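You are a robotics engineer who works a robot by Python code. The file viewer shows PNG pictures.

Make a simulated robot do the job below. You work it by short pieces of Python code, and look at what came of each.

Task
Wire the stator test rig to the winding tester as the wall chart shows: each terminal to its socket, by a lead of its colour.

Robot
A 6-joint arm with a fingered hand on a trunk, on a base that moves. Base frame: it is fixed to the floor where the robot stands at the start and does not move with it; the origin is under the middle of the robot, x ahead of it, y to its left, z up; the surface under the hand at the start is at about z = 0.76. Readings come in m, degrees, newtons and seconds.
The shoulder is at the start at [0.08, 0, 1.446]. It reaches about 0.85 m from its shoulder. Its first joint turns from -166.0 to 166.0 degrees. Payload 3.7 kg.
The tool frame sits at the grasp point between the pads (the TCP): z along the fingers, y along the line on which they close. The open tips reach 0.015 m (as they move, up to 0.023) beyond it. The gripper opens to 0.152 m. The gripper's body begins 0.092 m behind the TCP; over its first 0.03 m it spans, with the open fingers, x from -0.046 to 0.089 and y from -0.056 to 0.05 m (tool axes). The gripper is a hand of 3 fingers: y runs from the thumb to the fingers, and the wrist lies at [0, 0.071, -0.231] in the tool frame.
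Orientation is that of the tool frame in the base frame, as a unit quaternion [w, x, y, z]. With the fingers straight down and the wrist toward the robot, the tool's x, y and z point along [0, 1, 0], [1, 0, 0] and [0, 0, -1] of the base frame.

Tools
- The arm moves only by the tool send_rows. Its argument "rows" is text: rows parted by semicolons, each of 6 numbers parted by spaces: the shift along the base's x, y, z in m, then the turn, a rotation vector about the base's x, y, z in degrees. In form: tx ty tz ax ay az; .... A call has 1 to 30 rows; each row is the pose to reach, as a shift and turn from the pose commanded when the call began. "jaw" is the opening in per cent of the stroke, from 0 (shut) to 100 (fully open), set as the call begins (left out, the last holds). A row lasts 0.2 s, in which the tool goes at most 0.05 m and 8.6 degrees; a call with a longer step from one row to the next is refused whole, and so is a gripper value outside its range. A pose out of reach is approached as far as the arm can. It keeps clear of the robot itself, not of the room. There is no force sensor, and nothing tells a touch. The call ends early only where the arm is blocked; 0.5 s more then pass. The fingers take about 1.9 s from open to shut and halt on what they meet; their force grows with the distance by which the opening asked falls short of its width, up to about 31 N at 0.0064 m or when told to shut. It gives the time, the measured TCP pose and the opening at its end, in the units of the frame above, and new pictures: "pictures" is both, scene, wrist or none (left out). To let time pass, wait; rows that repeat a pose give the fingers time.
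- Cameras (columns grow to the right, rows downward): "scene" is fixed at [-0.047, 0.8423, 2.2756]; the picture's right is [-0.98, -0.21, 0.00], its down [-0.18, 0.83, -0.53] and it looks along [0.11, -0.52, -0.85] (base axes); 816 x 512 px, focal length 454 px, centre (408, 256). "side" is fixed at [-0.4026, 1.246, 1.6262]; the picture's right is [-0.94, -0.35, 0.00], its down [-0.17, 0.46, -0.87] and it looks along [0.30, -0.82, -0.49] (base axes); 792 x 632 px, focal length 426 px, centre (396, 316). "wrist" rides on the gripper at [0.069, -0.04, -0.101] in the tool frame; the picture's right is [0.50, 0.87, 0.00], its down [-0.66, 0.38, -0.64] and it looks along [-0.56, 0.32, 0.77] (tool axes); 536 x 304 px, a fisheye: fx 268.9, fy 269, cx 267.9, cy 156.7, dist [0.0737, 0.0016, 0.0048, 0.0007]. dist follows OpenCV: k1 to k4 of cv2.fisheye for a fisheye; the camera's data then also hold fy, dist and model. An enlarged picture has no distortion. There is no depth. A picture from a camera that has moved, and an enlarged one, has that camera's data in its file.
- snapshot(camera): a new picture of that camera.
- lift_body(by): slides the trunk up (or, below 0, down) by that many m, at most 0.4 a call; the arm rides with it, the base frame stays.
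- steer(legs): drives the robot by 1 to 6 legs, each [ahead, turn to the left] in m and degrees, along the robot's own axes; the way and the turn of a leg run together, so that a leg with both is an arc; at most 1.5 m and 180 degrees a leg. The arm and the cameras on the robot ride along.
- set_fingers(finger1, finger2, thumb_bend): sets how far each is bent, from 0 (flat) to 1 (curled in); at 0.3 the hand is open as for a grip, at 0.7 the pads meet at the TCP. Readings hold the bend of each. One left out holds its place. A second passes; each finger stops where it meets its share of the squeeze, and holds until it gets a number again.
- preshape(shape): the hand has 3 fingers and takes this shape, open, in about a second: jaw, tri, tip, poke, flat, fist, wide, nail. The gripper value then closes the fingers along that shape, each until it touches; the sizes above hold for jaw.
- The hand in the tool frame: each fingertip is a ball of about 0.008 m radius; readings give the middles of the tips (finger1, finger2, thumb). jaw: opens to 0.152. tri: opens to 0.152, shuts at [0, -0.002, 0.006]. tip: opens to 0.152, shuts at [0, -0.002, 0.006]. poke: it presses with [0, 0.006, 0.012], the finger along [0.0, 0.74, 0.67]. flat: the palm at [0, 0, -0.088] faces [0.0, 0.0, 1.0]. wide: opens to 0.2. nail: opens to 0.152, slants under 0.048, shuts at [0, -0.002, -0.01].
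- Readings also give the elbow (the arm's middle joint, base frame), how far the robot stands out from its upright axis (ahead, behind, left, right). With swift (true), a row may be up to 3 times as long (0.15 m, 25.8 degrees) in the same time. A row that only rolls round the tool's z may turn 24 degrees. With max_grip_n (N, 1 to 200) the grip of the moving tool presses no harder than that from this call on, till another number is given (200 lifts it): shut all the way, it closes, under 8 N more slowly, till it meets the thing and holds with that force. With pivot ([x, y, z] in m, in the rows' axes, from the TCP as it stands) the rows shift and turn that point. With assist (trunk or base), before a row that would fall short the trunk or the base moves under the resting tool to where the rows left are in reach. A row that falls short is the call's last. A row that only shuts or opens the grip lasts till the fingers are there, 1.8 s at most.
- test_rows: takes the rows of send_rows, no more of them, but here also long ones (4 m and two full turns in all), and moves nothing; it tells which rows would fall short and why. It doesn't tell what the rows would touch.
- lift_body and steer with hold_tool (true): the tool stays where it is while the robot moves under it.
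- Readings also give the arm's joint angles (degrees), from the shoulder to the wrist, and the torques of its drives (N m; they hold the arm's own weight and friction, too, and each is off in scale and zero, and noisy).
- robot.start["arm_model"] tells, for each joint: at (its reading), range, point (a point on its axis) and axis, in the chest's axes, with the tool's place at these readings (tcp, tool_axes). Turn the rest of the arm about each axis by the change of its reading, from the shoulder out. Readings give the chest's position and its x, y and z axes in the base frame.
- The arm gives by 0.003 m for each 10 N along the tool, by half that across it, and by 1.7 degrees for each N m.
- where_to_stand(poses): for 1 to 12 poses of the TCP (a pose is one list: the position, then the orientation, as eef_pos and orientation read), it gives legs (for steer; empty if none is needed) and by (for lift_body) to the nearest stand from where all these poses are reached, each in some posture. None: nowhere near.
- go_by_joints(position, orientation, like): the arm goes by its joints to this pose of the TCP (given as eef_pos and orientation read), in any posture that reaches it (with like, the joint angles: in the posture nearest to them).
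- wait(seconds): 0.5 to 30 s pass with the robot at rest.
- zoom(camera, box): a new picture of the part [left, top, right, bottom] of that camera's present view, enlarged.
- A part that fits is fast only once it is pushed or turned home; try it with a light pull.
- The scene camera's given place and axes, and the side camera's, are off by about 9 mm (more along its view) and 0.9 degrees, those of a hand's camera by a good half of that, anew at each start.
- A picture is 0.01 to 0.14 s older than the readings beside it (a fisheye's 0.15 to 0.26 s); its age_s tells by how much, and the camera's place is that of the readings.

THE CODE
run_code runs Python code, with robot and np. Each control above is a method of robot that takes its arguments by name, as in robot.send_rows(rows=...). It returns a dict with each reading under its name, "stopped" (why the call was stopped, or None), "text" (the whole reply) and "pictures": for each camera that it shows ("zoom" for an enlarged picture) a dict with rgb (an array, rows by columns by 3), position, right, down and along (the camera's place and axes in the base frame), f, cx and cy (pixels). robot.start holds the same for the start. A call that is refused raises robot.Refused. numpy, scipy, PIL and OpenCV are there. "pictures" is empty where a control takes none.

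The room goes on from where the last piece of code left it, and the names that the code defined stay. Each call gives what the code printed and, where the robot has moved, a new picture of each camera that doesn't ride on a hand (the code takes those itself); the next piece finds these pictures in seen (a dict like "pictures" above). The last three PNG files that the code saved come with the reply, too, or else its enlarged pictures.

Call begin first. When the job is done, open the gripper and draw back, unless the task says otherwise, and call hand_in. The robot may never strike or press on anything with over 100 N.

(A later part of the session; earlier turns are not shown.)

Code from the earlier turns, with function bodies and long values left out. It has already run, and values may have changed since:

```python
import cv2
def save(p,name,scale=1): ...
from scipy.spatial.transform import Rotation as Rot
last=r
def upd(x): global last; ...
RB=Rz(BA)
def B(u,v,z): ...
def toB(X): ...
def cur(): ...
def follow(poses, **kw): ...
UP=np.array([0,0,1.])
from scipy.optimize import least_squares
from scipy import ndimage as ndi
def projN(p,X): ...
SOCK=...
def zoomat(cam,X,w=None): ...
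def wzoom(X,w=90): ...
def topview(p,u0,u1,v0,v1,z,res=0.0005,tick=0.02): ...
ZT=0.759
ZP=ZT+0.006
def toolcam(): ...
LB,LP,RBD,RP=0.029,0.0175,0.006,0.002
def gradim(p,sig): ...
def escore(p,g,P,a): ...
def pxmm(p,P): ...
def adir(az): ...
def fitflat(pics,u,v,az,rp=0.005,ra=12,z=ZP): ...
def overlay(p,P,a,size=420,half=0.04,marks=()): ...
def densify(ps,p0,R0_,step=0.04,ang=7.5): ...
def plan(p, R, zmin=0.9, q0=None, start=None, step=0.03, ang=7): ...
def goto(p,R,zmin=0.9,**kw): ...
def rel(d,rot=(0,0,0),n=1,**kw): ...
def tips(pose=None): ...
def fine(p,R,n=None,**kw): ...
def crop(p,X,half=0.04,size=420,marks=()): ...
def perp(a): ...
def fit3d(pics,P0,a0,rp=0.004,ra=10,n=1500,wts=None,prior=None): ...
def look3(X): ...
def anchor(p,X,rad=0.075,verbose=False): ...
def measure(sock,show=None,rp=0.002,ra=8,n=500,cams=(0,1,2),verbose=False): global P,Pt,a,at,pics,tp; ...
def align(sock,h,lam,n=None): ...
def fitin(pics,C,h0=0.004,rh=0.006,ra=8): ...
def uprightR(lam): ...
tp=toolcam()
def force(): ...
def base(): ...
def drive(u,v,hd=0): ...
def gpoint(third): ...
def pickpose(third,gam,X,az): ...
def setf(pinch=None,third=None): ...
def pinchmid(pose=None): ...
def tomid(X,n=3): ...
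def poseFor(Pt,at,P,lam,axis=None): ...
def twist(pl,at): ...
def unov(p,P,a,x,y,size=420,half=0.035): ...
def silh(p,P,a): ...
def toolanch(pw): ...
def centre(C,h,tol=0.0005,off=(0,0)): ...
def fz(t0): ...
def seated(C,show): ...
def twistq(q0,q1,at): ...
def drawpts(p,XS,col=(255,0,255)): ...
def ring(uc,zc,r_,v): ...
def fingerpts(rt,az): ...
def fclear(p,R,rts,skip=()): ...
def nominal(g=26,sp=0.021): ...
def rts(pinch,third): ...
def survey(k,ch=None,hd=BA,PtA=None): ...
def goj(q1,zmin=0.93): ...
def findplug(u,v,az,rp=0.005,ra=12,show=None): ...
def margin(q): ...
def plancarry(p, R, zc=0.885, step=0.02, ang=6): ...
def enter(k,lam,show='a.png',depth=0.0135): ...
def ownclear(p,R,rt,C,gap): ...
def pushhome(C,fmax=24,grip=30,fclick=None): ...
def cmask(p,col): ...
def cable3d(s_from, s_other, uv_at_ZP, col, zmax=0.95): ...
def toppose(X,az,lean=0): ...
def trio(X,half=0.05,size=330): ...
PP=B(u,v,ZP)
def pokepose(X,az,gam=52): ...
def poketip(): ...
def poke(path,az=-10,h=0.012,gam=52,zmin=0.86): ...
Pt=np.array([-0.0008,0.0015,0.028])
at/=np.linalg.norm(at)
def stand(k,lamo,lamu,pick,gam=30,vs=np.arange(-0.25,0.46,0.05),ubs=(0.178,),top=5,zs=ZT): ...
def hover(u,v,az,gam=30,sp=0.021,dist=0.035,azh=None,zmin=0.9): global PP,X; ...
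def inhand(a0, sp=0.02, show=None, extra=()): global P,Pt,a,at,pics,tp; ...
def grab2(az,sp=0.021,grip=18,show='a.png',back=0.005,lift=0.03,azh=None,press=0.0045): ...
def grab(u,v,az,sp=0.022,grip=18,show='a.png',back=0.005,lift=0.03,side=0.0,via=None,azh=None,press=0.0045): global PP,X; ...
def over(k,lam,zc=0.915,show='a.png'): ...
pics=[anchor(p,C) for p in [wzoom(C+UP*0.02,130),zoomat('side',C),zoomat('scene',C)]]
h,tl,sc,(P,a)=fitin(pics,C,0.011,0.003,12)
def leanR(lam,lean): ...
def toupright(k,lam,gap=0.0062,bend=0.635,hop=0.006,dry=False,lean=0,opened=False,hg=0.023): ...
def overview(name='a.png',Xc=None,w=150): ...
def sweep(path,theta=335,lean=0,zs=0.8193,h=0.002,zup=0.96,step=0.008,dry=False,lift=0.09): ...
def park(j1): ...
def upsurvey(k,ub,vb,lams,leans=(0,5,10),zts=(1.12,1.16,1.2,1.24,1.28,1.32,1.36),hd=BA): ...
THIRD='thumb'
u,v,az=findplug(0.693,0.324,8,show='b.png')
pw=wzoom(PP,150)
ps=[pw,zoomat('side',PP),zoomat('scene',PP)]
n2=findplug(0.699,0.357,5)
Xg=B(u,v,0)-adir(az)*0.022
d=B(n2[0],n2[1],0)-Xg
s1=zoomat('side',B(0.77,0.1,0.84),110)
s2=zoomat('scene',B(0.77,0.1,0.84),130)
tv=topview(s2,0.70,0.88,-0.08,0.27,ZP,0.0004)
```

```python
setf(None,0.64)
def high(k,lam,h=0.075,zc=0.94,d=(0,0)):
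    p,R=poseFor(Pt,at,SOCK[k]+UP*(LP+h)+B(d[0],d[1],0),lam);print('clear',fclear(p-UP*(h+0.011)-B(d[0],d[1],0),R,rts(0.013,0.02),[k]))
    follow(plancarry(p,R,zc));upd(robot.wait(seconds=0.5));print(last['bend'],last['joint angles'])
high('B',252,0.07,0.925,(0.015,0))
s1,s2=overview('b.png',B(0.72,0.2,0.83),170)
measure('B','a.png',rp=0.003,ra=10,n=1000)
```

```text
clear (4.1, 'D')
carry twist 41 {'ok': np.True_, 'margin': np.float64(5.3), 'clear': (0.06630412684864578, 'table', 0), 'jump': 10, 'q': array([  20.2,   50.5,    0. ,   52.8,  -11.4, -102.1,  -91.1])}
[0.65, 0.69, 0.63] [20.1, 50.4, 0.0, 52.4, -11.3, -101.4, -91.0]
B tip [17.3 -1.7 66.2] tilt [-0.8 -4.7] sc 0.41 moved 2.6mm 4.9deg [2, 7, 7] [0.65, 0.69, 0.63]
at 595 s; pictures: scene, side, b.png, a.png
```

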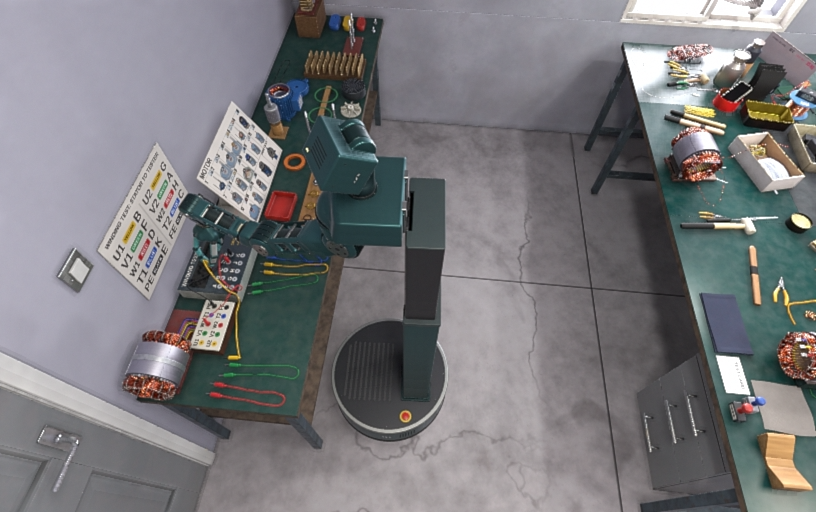

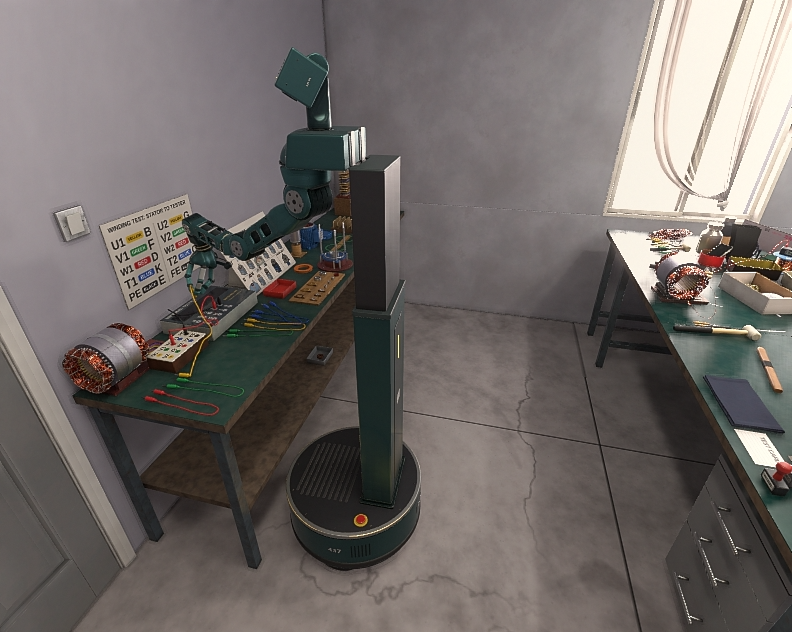

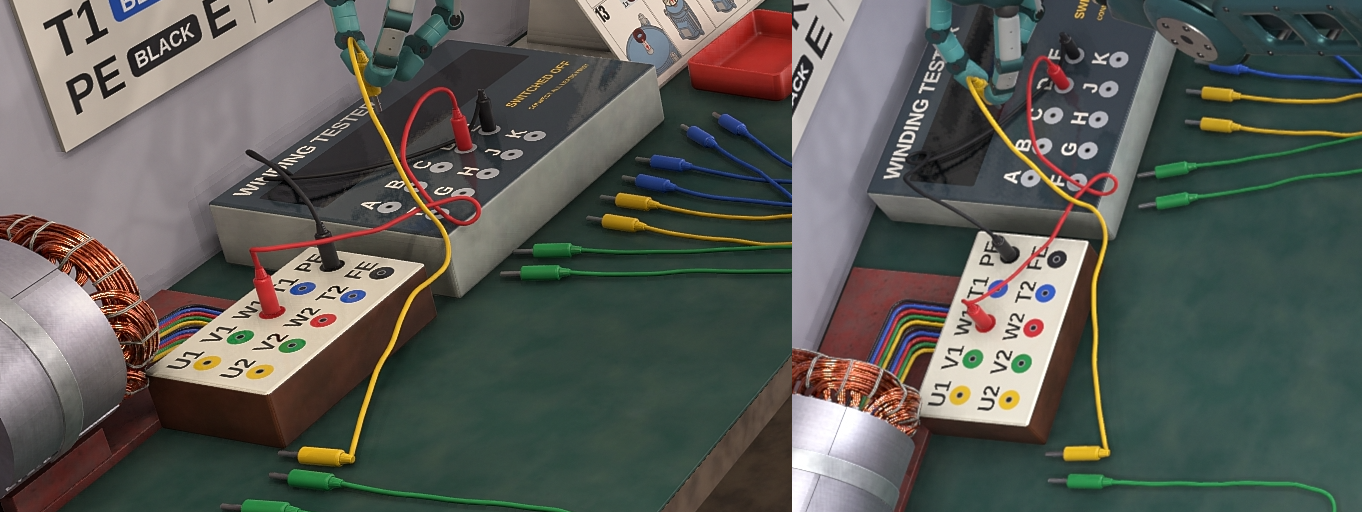

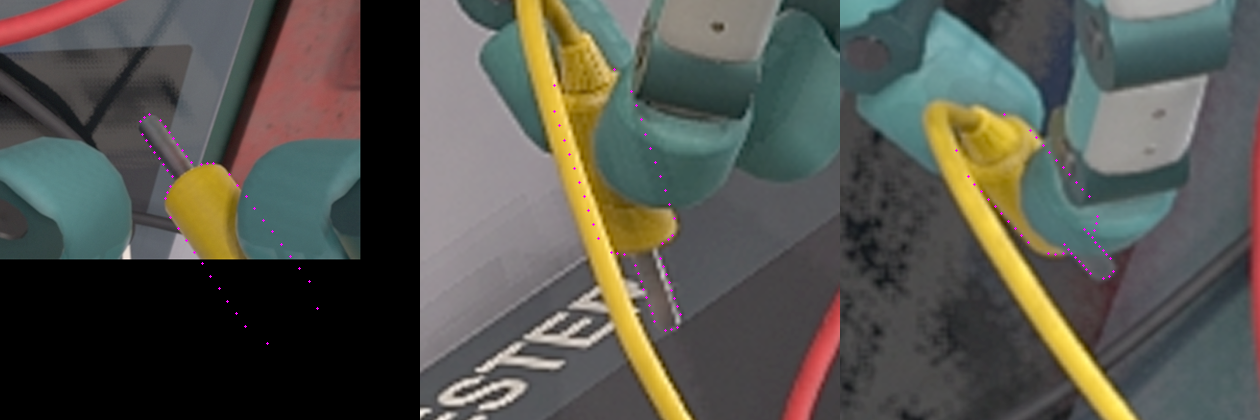

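```python
p,R=poseFor(Pt,at,SOCK['B']+UP*(LP+0.02)+B(0.012,0,0),250);rel(p-tp[0],np.degrees(Rot.from_matrix(R@tp[1].T).as_rotvec()),n=6)
measure('B',rp=0.002,ra=6);align('B',0.012,250);measure('B','a.png',rp=0.002,ra=6)
s1,s2=overview('b.png',B(0.77,0.1,0.84),110)
```

```text
B tip [11.2  0.9 21.2] tilt [-0.9  1.1] sc 0.42 moved 1.3mm 1.6deg [2, 7, 7] [0.65, 0.69, 0.64]
B tip [ 1.3 -0.8 10.3] tilt [ 0.7 -3.7] sc 0.39 moved 0.7mm 3.9deg [2, 6, 4] [0.65, 0.69, 0.64]
at 598 s; pictures: scene, side, a.png, b.png
```

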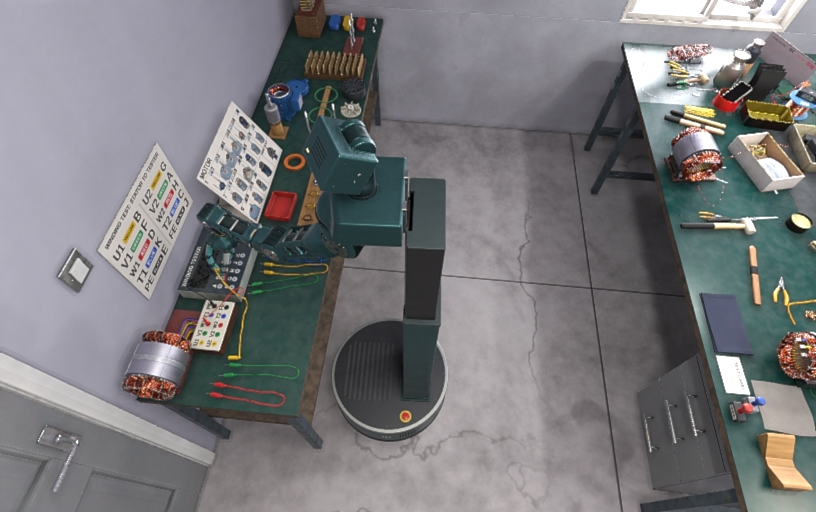

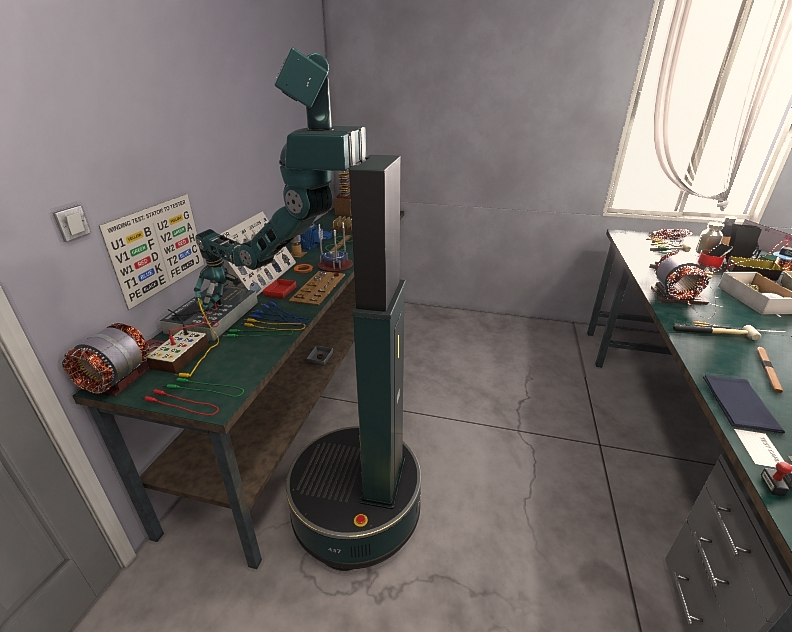

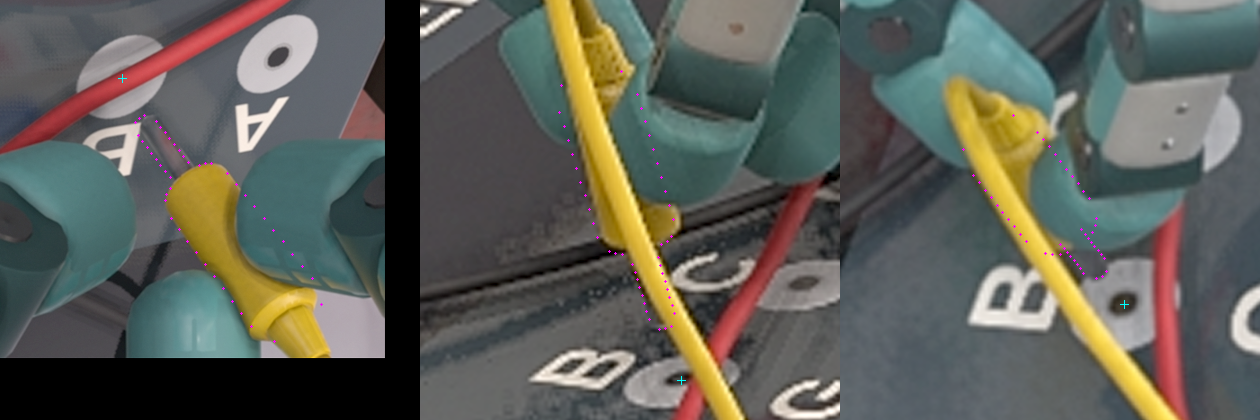

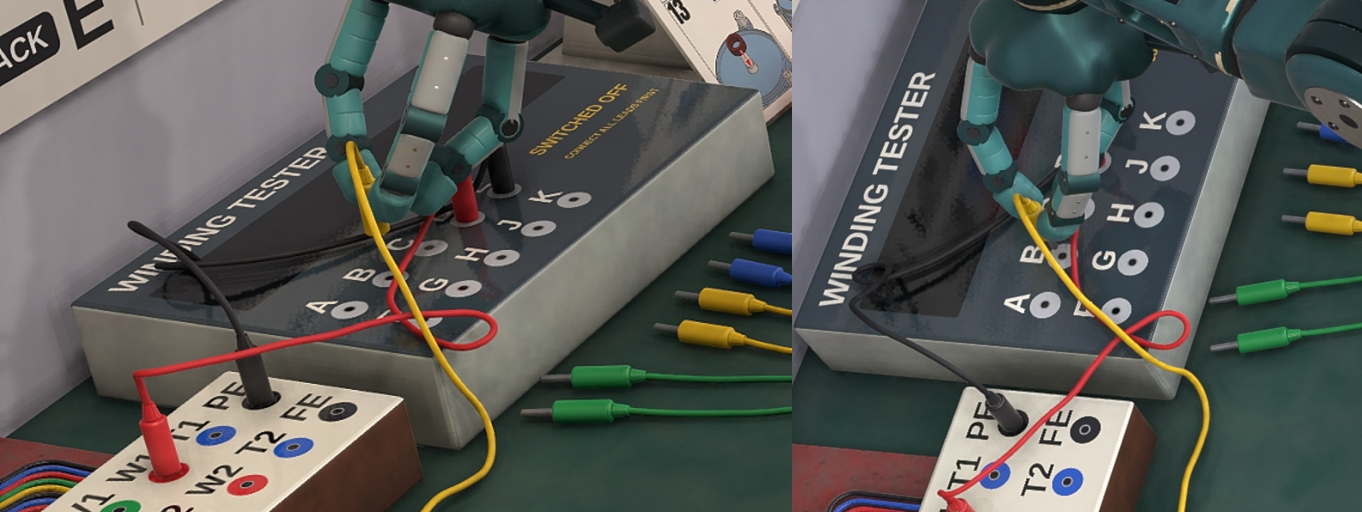

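```python
inhand(a,0.0206,'b.png')
tip=measure('B','a.png',rp=0.0015,ra=4,cams=(0,2))
def cabledist(C,col,pa,pb,R_=0.035):
    # 3D points near C on which both pictures show the colour
    ma,mb=cmask(pa,col),cmask(pb,col);g=np.arange(-R_,R_,0.001);zz=np.arange(0.002,0.05,0.001)
    G=np.stack(np.meshgrid(g,g,zz,indexing='ij'),-1).reshape(-1,3);W=C+G@RB.T
    val=lambda p,m:ndi.map_coordinates(m,projN(p,W)[:,::-1].T,order=1)
    s=np.minimum(val(pa,ma),val(pb,mb));ok=s>0.8*s.max();Gs=G[ok];d=np.hypot(Gs[:,0],Gs[:,1])
    print('max',s.max().round(2),'nearest',(Gs[d.argmin()]*1000).round(0))
    for v_ in (-0.02,-0.01,0,0.01,0.02):
        m=np.abs(Gs[:,1]-v_)<0.0006
        if m.any(): print(v_,(Gs[m].mean(0)*1000).round(1),(Gs[m].std(0)*1000).round(1))
cabledist(SOCK['B'],'red',pics[0],pics[2])
```

```text
inhand sc 0.43 gamma 39.0 sp 18.8 off 5.0 sep 22.7 [ 0.0042 -0.0016  0.025 ] [ 0.0622 -0.6275  0.7762]
B tip [-3.1 -2.9 12.5] tilt [-4.5 -5.1] sc 0.36 moved 0.8mm 0.6deg [2, 6, 4] [0.65, 0.69, 0.64]
max 1.19 nearest [-8.  0.  5.]
-0.01 [ -7.5 -10.    9. ] [0.5 0.  0.7]
0 [-10.    0.    8.5] [1.1 0.  2. ]
0.01 [-13.1  10.    7.2] [1.  0.  1.8]
0.02 [-17.2  20.    6.8] [0.9 0.  1.6]
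at 599 s; pictures: scene, side, b.png, a.png
```

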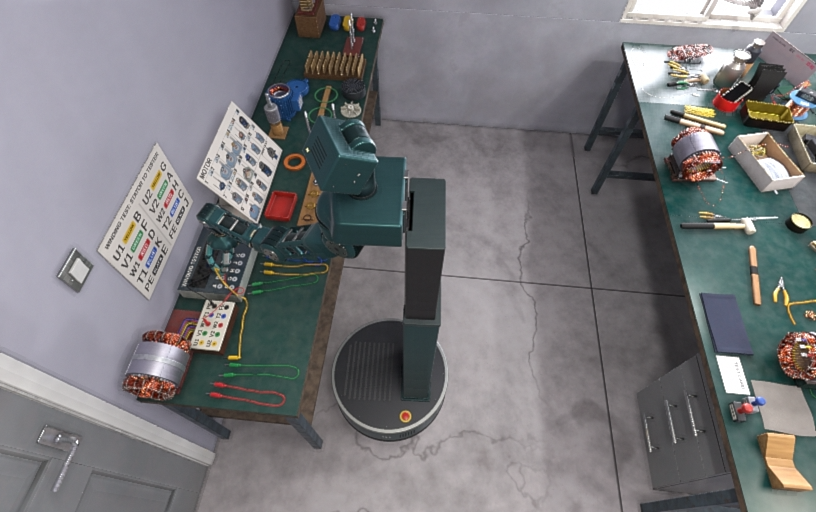

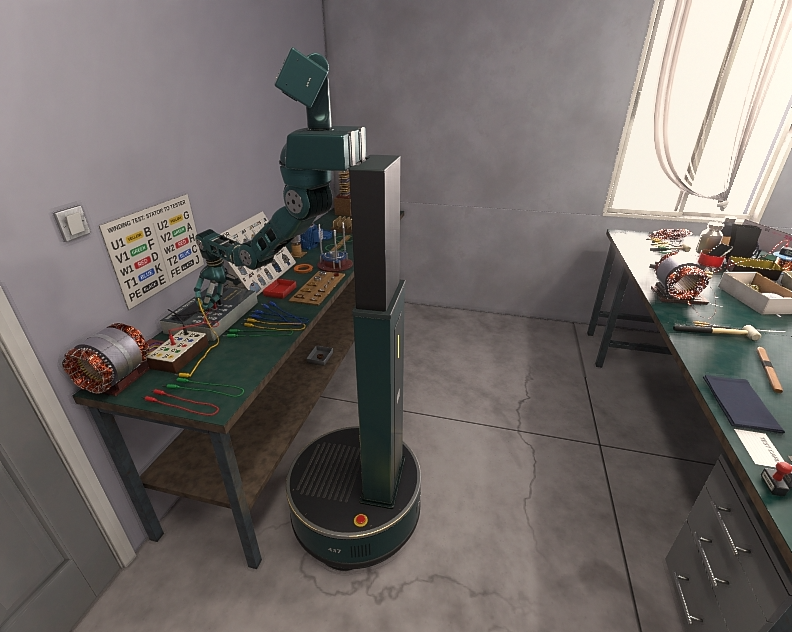

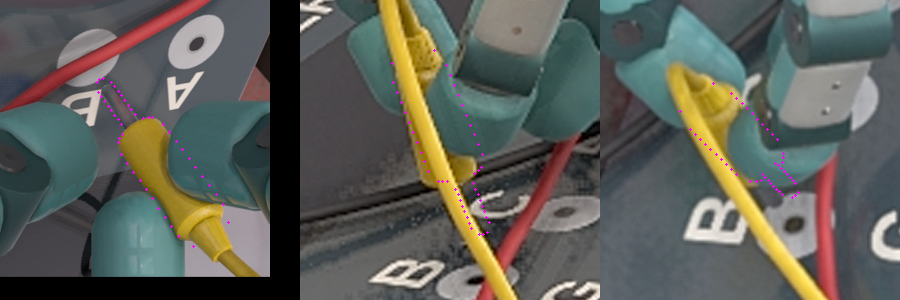

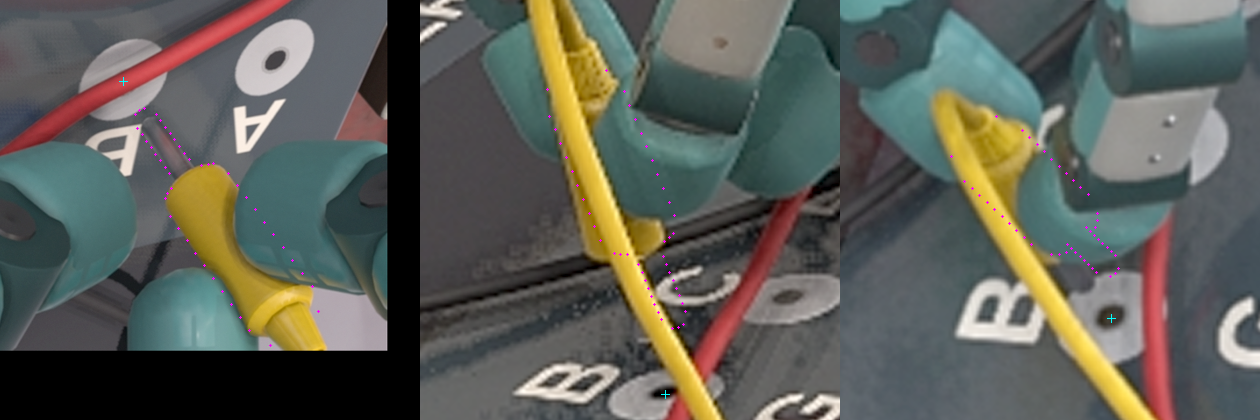

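```python
C=SOCK['B'];Pm=C+UP*0.04
pics=[anchor(p,C) for p in [wzoom(Pm,130),zoomat('side',Pm,60),zoomat('scene',Pm,60)]]
save(np.hstack([crop(p,Pm,0.04,500) for p in pics]),'a.png')
```

```text
at 599 s; pictures: a.png
```

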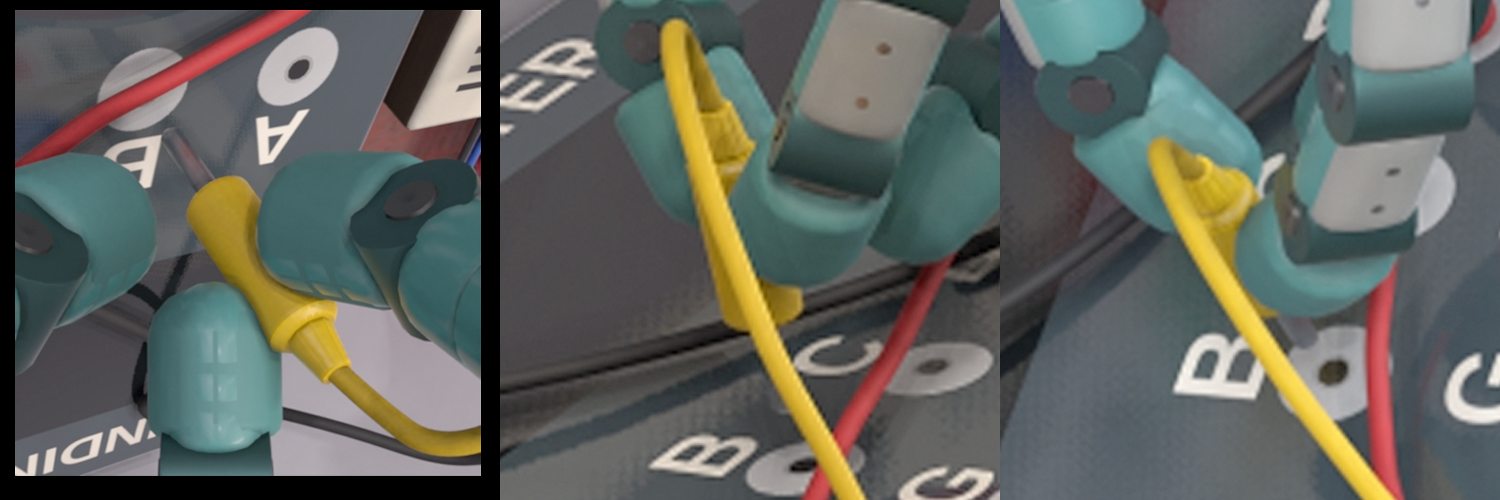

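```python
def uncrop(p,X,half,size,xy):
    c=projN(p,X);k=size/(2*half*1000*pxmm(p,X));return c+(np.array(xy,float)-size/2)/k
def fitpts(obs,P0,a0):
    # obs: (pic, s along the axis from the body front, pixel)
    b,c=perp(a0)
    def par(x):
        a_=a0+x[3]*b+x[4]*c;return P0+x[:3]*0.001,a_/np.linalg.norm(a_)
    def r(x):
        P_,a_=par(x);return np.concatenate([(projN(p,P_+a_*s)-px)/pxmm(p,P_) for p,s,px in obs])
    o=least_squares(r,np.zeros(5));return (*par(o.x),o.fun.round(1))
U=lambda i,xy:uncrop(pics[i],Pm,0.04,500,xy)
obs=[(pics[0],LP-0.0005,U(0,(171,135))),(pics[0],-0.037,U(0,(337,371))),(pics[1],-0.037,U(1,(214,106))),(pics[2],-0.037,U(2,(200,165))),(pics[2],LP-0.001,U(2,(305,336)))]
P,a,r_=fitpts(obs,C+UP*0.028,-UP);print(toB(P+a*LP-C)*1000,np.degrees(toB(a)[:2]),r_)
def silh(p,P,a):
    o=np.array(p['position']);w=P-o;n=np.cross(a,w);n/=np.linalg.norm(n);m=np.cross(n,a)
    if m@w<0: m=-m
    sg=-1 if a@w>0 else 1;sn=np.array([1,-1.]);O=np.outer
    s1=np.repeat(np.linspace(-LB+0.002,-0.0015,10),2);e1=np.tile(sn,10);s2=np.repeat(np.linspace(0.005,LP-0.0015,8),2);e2=np.tile(sn,8)
    s6=np.repeat(np.linspace(0.002,0.007,4),2);e6=np.tile(sn,4);r6=RR0+(RR1-RR0)*s6/0.008
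    t3=np.radians([-58,-45,-32,32,45,58]);t4=np.radians([-55,55]);t5=np.radians([-35,0,35])
    X=np.r_[P+O(s1,a)+O(e1*RBD,n),P+O(s2,a)+O(e2*RP,n),P+0.0057*(O(np.sin(t3),n)+sg*O(np.cos(t3),m)),P-a*LB+0.0057*(O(np.sin(t4),n)-sg*O(np.cos(t4),m)),P+a*LP+0.0016*(O(np.sin(t5),n)+sg*O(np.cos(t5),m)),P-O(LB+s6,a)+O(e6*r6,n)]
    N=np.r_[O(e1,n),O(e2,n),O(np.ones(6),a),O(np.ones(2),-a),O(np.ones(3),a),O(e6,n)];W=np.r_[np.ones(20),np.ones(16)*1.3,np.ones(6)*2,np.ones(2)*0.7,np.ones(3)*2,np.ones(8)*1.8]
    uv=projN(p,X);nn=projN(p,X+0.001*N)-uv;nn/=np.linalg.norm(nn,axis=1)[:,None]
    return uv,nn,W
RR0,RR1=0.0039,0.0026
print(LB,LP,RBD,RP)
save(np.hstack([overlay(p,P,a,500,0.04,[C]) for p in pics]),'a.png')
P2,a2,sc=fit3d(pics,P,a,0.0015,4,400);print(toB(P2+a2*LP-C)*1000,np.degrees(toB(a2)[:2]),sc)
```

```text
[ 0.4122  0.0163 11.4596] [ 1.2052 -0.0354] [ 0.2  0.2 -0.2  0.3  0.6  0.1 -0.3  0.5  0.1 -0.1]
0.029 0.0175 0.006 0.002
[ 0.6229  0.144  11.0392] [ 1.0145 -0.1268] 0.433542730844821
at 599 s; pictures: a.png
```

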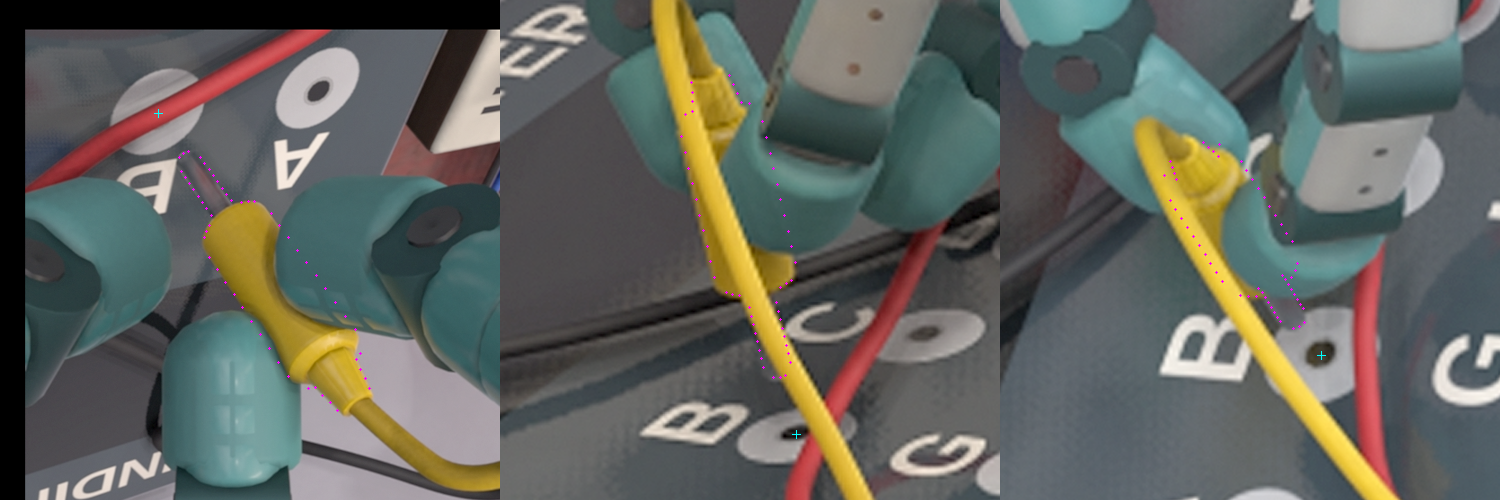

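```python
RR0,RR1=0.0036,0.0025
def descend(k,tip,show='a.png',depth=0.0135,bias=(0,0)):
    C=SOCK[k];ims=[overlay(p,P,a,260,0.03,[C]) for p in pics[:2]]
    z0=tp[0][2];t0=force()[1]
    rel(-B(tip[0]-bias[0],tip[1]-bias[1],tip[2]-2)*0.001,n=2);upd(robot.wait(seconds=0.5))
    for dz in (0.006,0.004,depth-0.008):
        rel([0,0,-dz],n=3);upd(robot.wait(seconds=0.5));print('tip z %.1f F %.1f'%(tip[2]+(np.mean([toolcam()[0][2],cur()[0][2]])-z0)*1000,fz(t0)),last['fingertips'][:2] if THIRD=='thumb' else last['fingertips'][1:])
        if dz==0.006: ims.append(overlay(anchor(wzoom(C+UP*0.015,130),C),C,-UP,260,0.03))
    ims+=[overlay(anchor(wzoom(C+UP*0.015,130),C),C,-UP,260,0.03),overlay(zoomat('side',C),C,-UP,260,0.03)]
    save(np.hstack(ims),show)
tp=toolcam();P=(P+P2)/2;a=(a+a2)/2;Pt=tp[1].T@(P-tp[0]);at=tp[1].T@a;tip=toB(P+a*LP-C)*1000
descend('B',tip)
```

```text
tip z -2.9 F 2.7 [[0.0142, 0.0081, 0.008], [-0.0082, 0.0045, 0.0067]]
tip z -4.9 F 4.5 [[0.0142, 0.0081, 0.008], [-0.0079, 0.0036, 0.0072]]
tip z -11.0 F -0.1 [[0.0093, 0.0061, 0.0091], [-0.0019, 0.0013, 0.0047]]
at 604 s; pictures: scene, side, a.png
```

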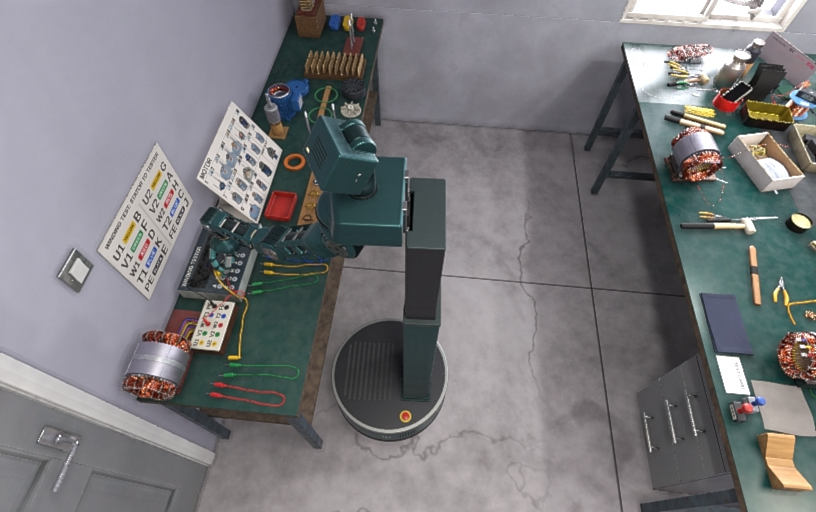

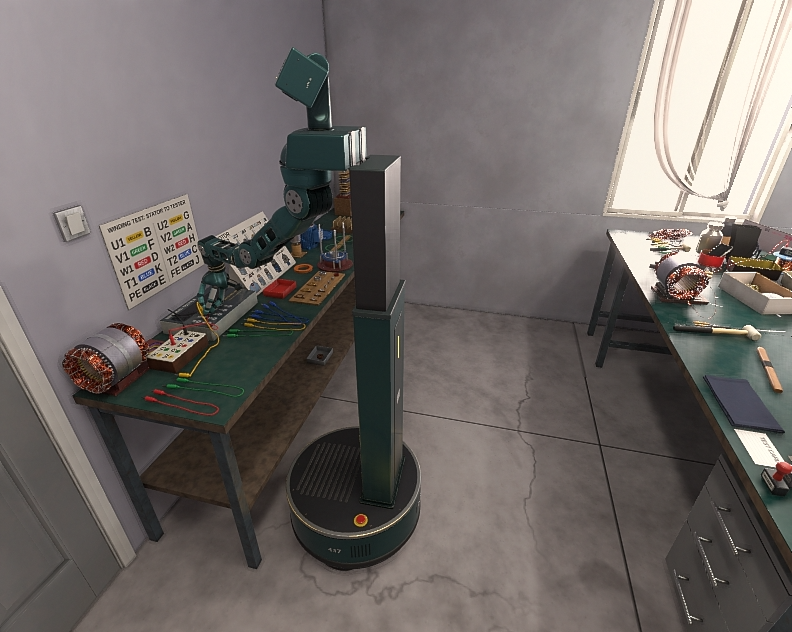

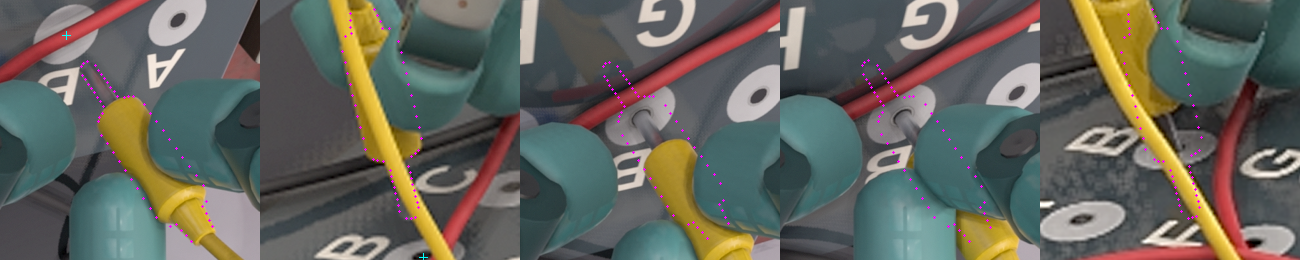

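```python
Pm=C+UP*0.025
pics=[anchor(p,C) for p in [wzoom(Pm,130),zoomat('side',Pm,60),zoomat('scene',Pm,60)]]
h,t,sc,(P,a)=fitin(pics,C,0.012,0.005,15);print(h,t,sc)
save(np.vstack([np.hstack([crop(p,Pm,0.04,450) for p in pics]),np.hstack([overlay(p,P,a,450,0.04) for p in pics])]),'a.png')
```

```text
0.01330391538335672 [-3.9824 -3.3107] 0.37057114609293046
at 604 s; pictures: a.png
```

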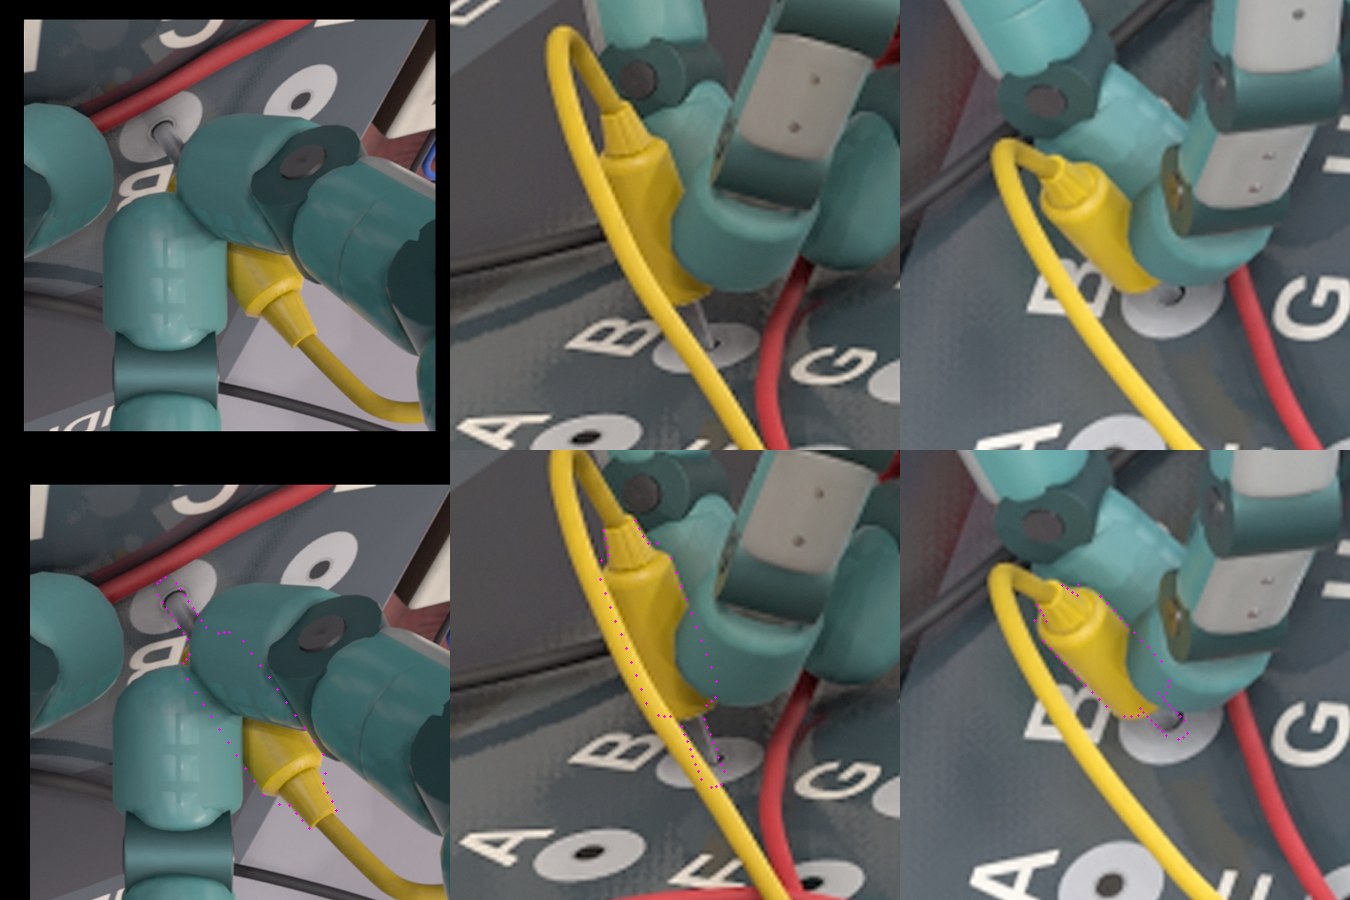

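```python
rel(adir(250)*0.002+UP*0.003);setf(0.635,0.635);upd(robot.wait(seconds=0.5))
pics=[anchor(p,C) for p in [wzoom(Pm,130),zoomat('side',Pm,60),zoomat('scene',Pm,60)]]
h,t,sc,(P,a)=fitin(pics,C,0.013,0.003,10);print(h,t,sc)
save(np.hstack([overlay(p,P,a,400,0.04) for p in pics]),'a.png')
for lam,lean in [(255,0),(262,0),(270,0)]: toupright('B',lam,gap=h,dry=True,lean=lean)
```

```text
0.01251638850033479 [-2.3575 -2.8413] 0.4127087567516659
upright True 9.7 (5.8, 'D') 3.9
upright True 18.2 (5.8, 'D') 3.9
upright True 21.9 (5.8, 'D') 3.9
at 607 s; pictures: scene, side, a.png
```

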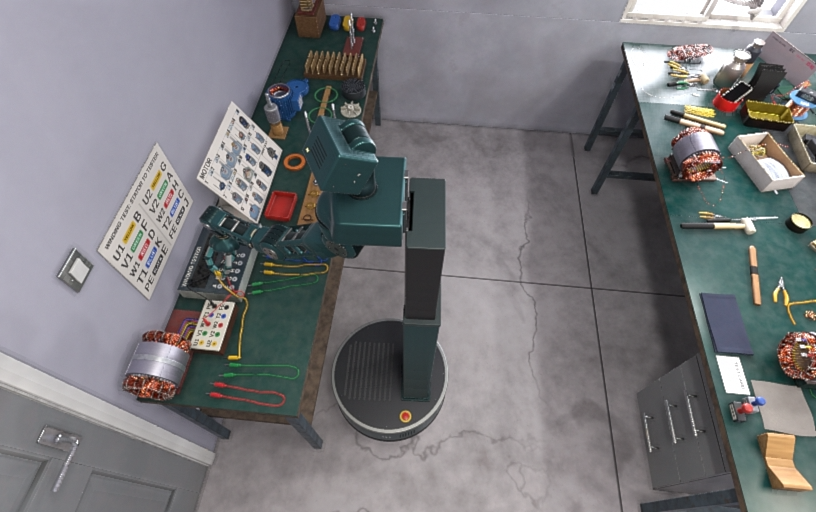

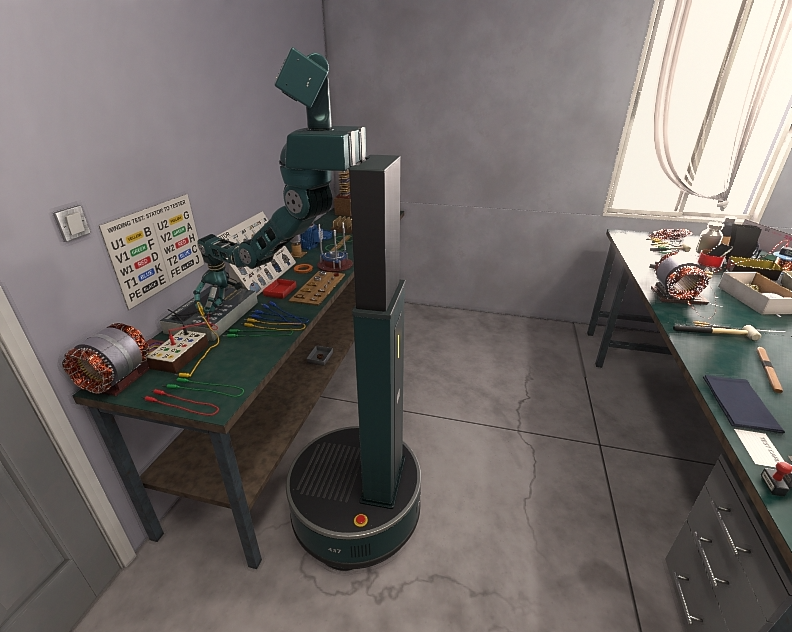

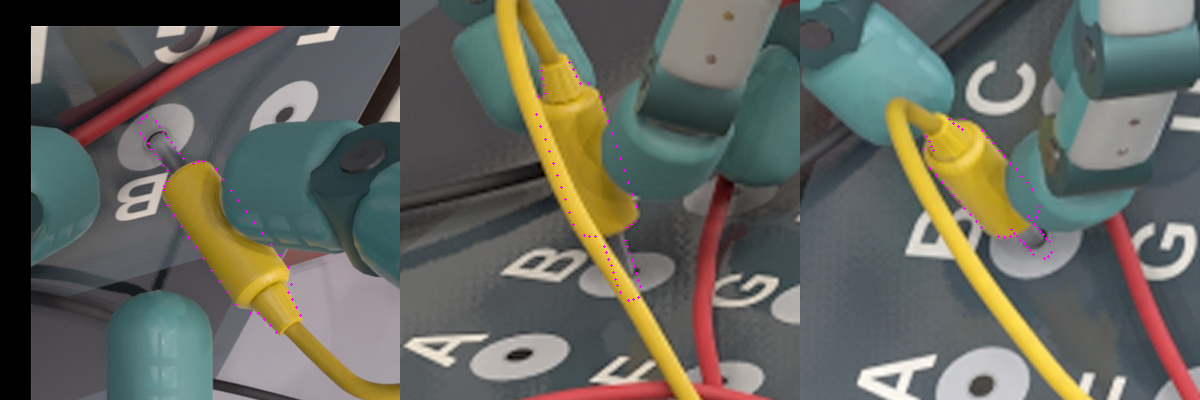

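```python
pw=toupright('B',262,gap=h,opened=True)
pics=[pw,anchor(zoomat('side',Pm,60),C),anchor(zoomat('scene',Pm,60),C)]
h,t,sc,(P,a)=fitin(pics,C,0.0125,0.003,8);print(h,t,sc)
save(np.hstack([overlay(p,P,a,400,0.04) for p in pics]),'a.png')
```

```text
upright True 18.2 (5.8, 'D') 3.9
centre [0.5 0.7 0.1] 1
0.011298537772621117 [-5.1436 -3.9687] 0.34758762893239636
at 612 s; pictures: scene, side, a.png
```

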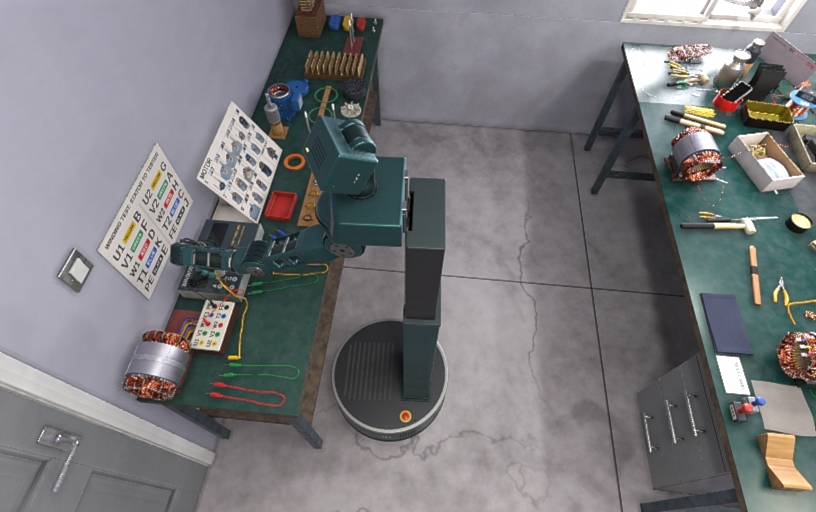

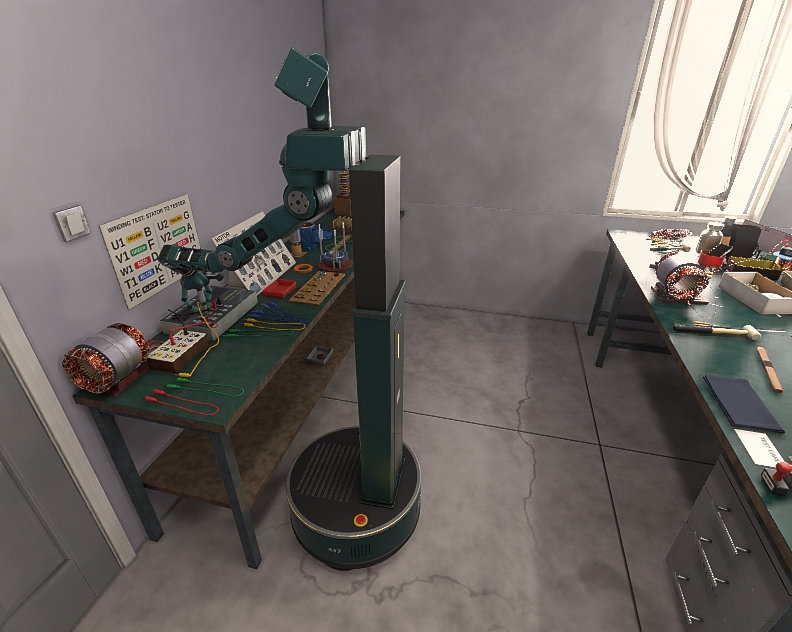

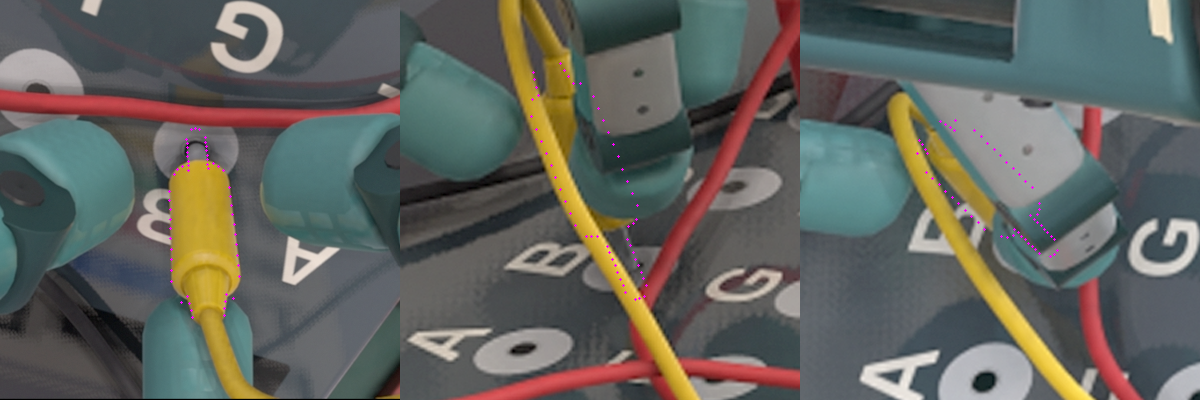

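```python
def feed(C,h,grip=12):
    rel([0,0,0],jaw=0,max_grip_n=grip);upd(robot.wait(seconds=0.5));print(last['bend'],last['gripper_width'])
    pos=lambda:np.mean([toolcam()[0],cur()[0]],0)
    t0=force()[1];p0=pos();log=[]
    for i in range(6):
        drop=p0[2]-pos()[2]
        if h-drop<0.0075: break
        rel([0,0,-0.003],n=2);upd(robot.wait(seconds=0.5));F=fz(t0);log.append('%.1f/%.1fN'%((p0[2]-pos()[2])*1000,F))
        if F>9: break
    print('feed',log)
feed(C,0.0125)
seated(C,'b.png')
```

```text
[0.68, 0.69, 0.67] 0.0091
feed ['1.1/4.3N', '4.9/4.1N', '7.6/7.0N']
at 618 s; pictures: scene, side, b.png
```

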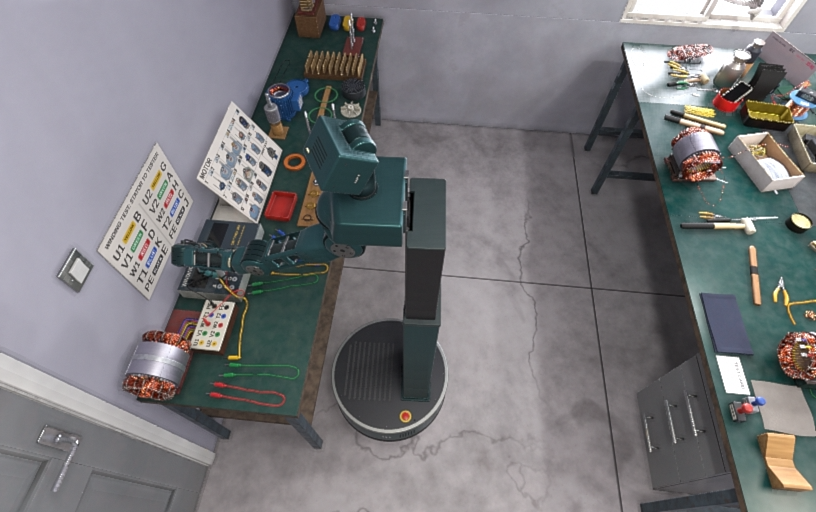

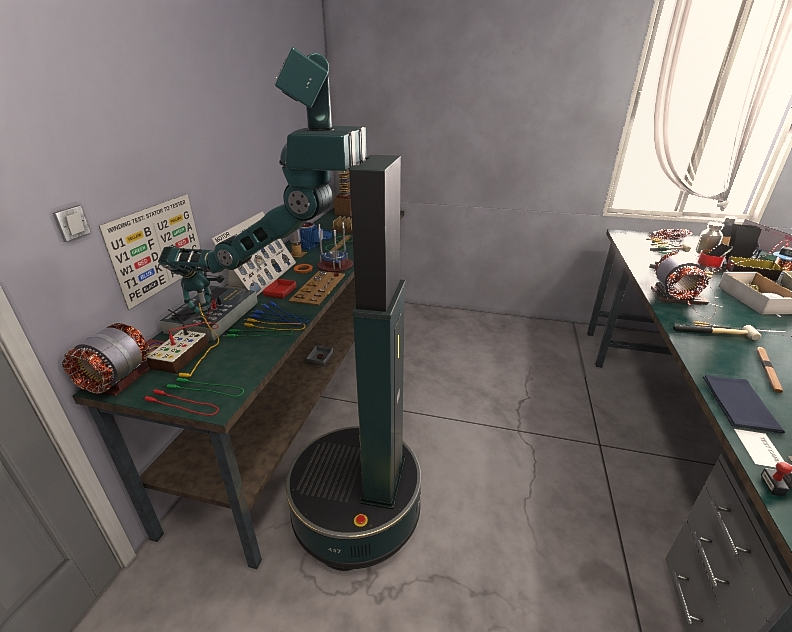

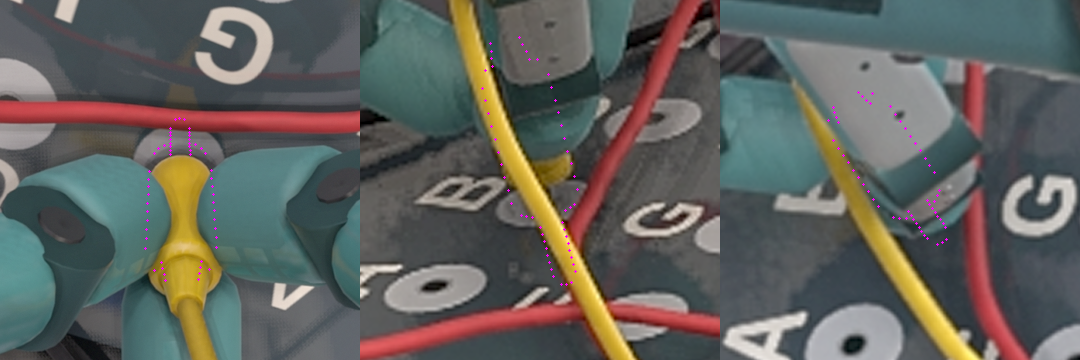

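```python
rel([0,0,0.001])
pushhome(C,24,fclick=6.5)
rel([0,0,0],jaw=18);upd(robot.wait(seconds=0.5));rel([0,0,0.03],n=3)
def gapcheck(k,show='a.png',h0=0.001):
    global pics
    C=SOCK[k];Pm=C+UP*0.015;upd(robot.wait(seconds=0.5))
    pics=[anchor(p,C) for p in [wzoom(Pm,130),zoomat('side',Pm,60),zoomat('scene',Pm,60)]]
    h,t,sc,_=fitin(pics,C,h0+0.001,0.005,2);print(k,'gap %.1f'%(h*1000),t.round(1),round(sc,2))
    save(np.hstack([overlay(p,C,-UP,400,0.035) for p in pics]),show);return h
gapcheck('B')
```

```text
grip [0.69, 0.7, 0.68] 0.0093
4:6N/-0.9 8:12N/-1.9 12:12N/-6.9 15:19N/-7.1 18:24N/-7.6 lat [ 1.1 -0.3]
drop 6.4, unloaded F 7.0 z -7.1
B gap -1.9 [-2.3 -1.8] 0.31
at 629 s; pictures: scene, side, a.png
```

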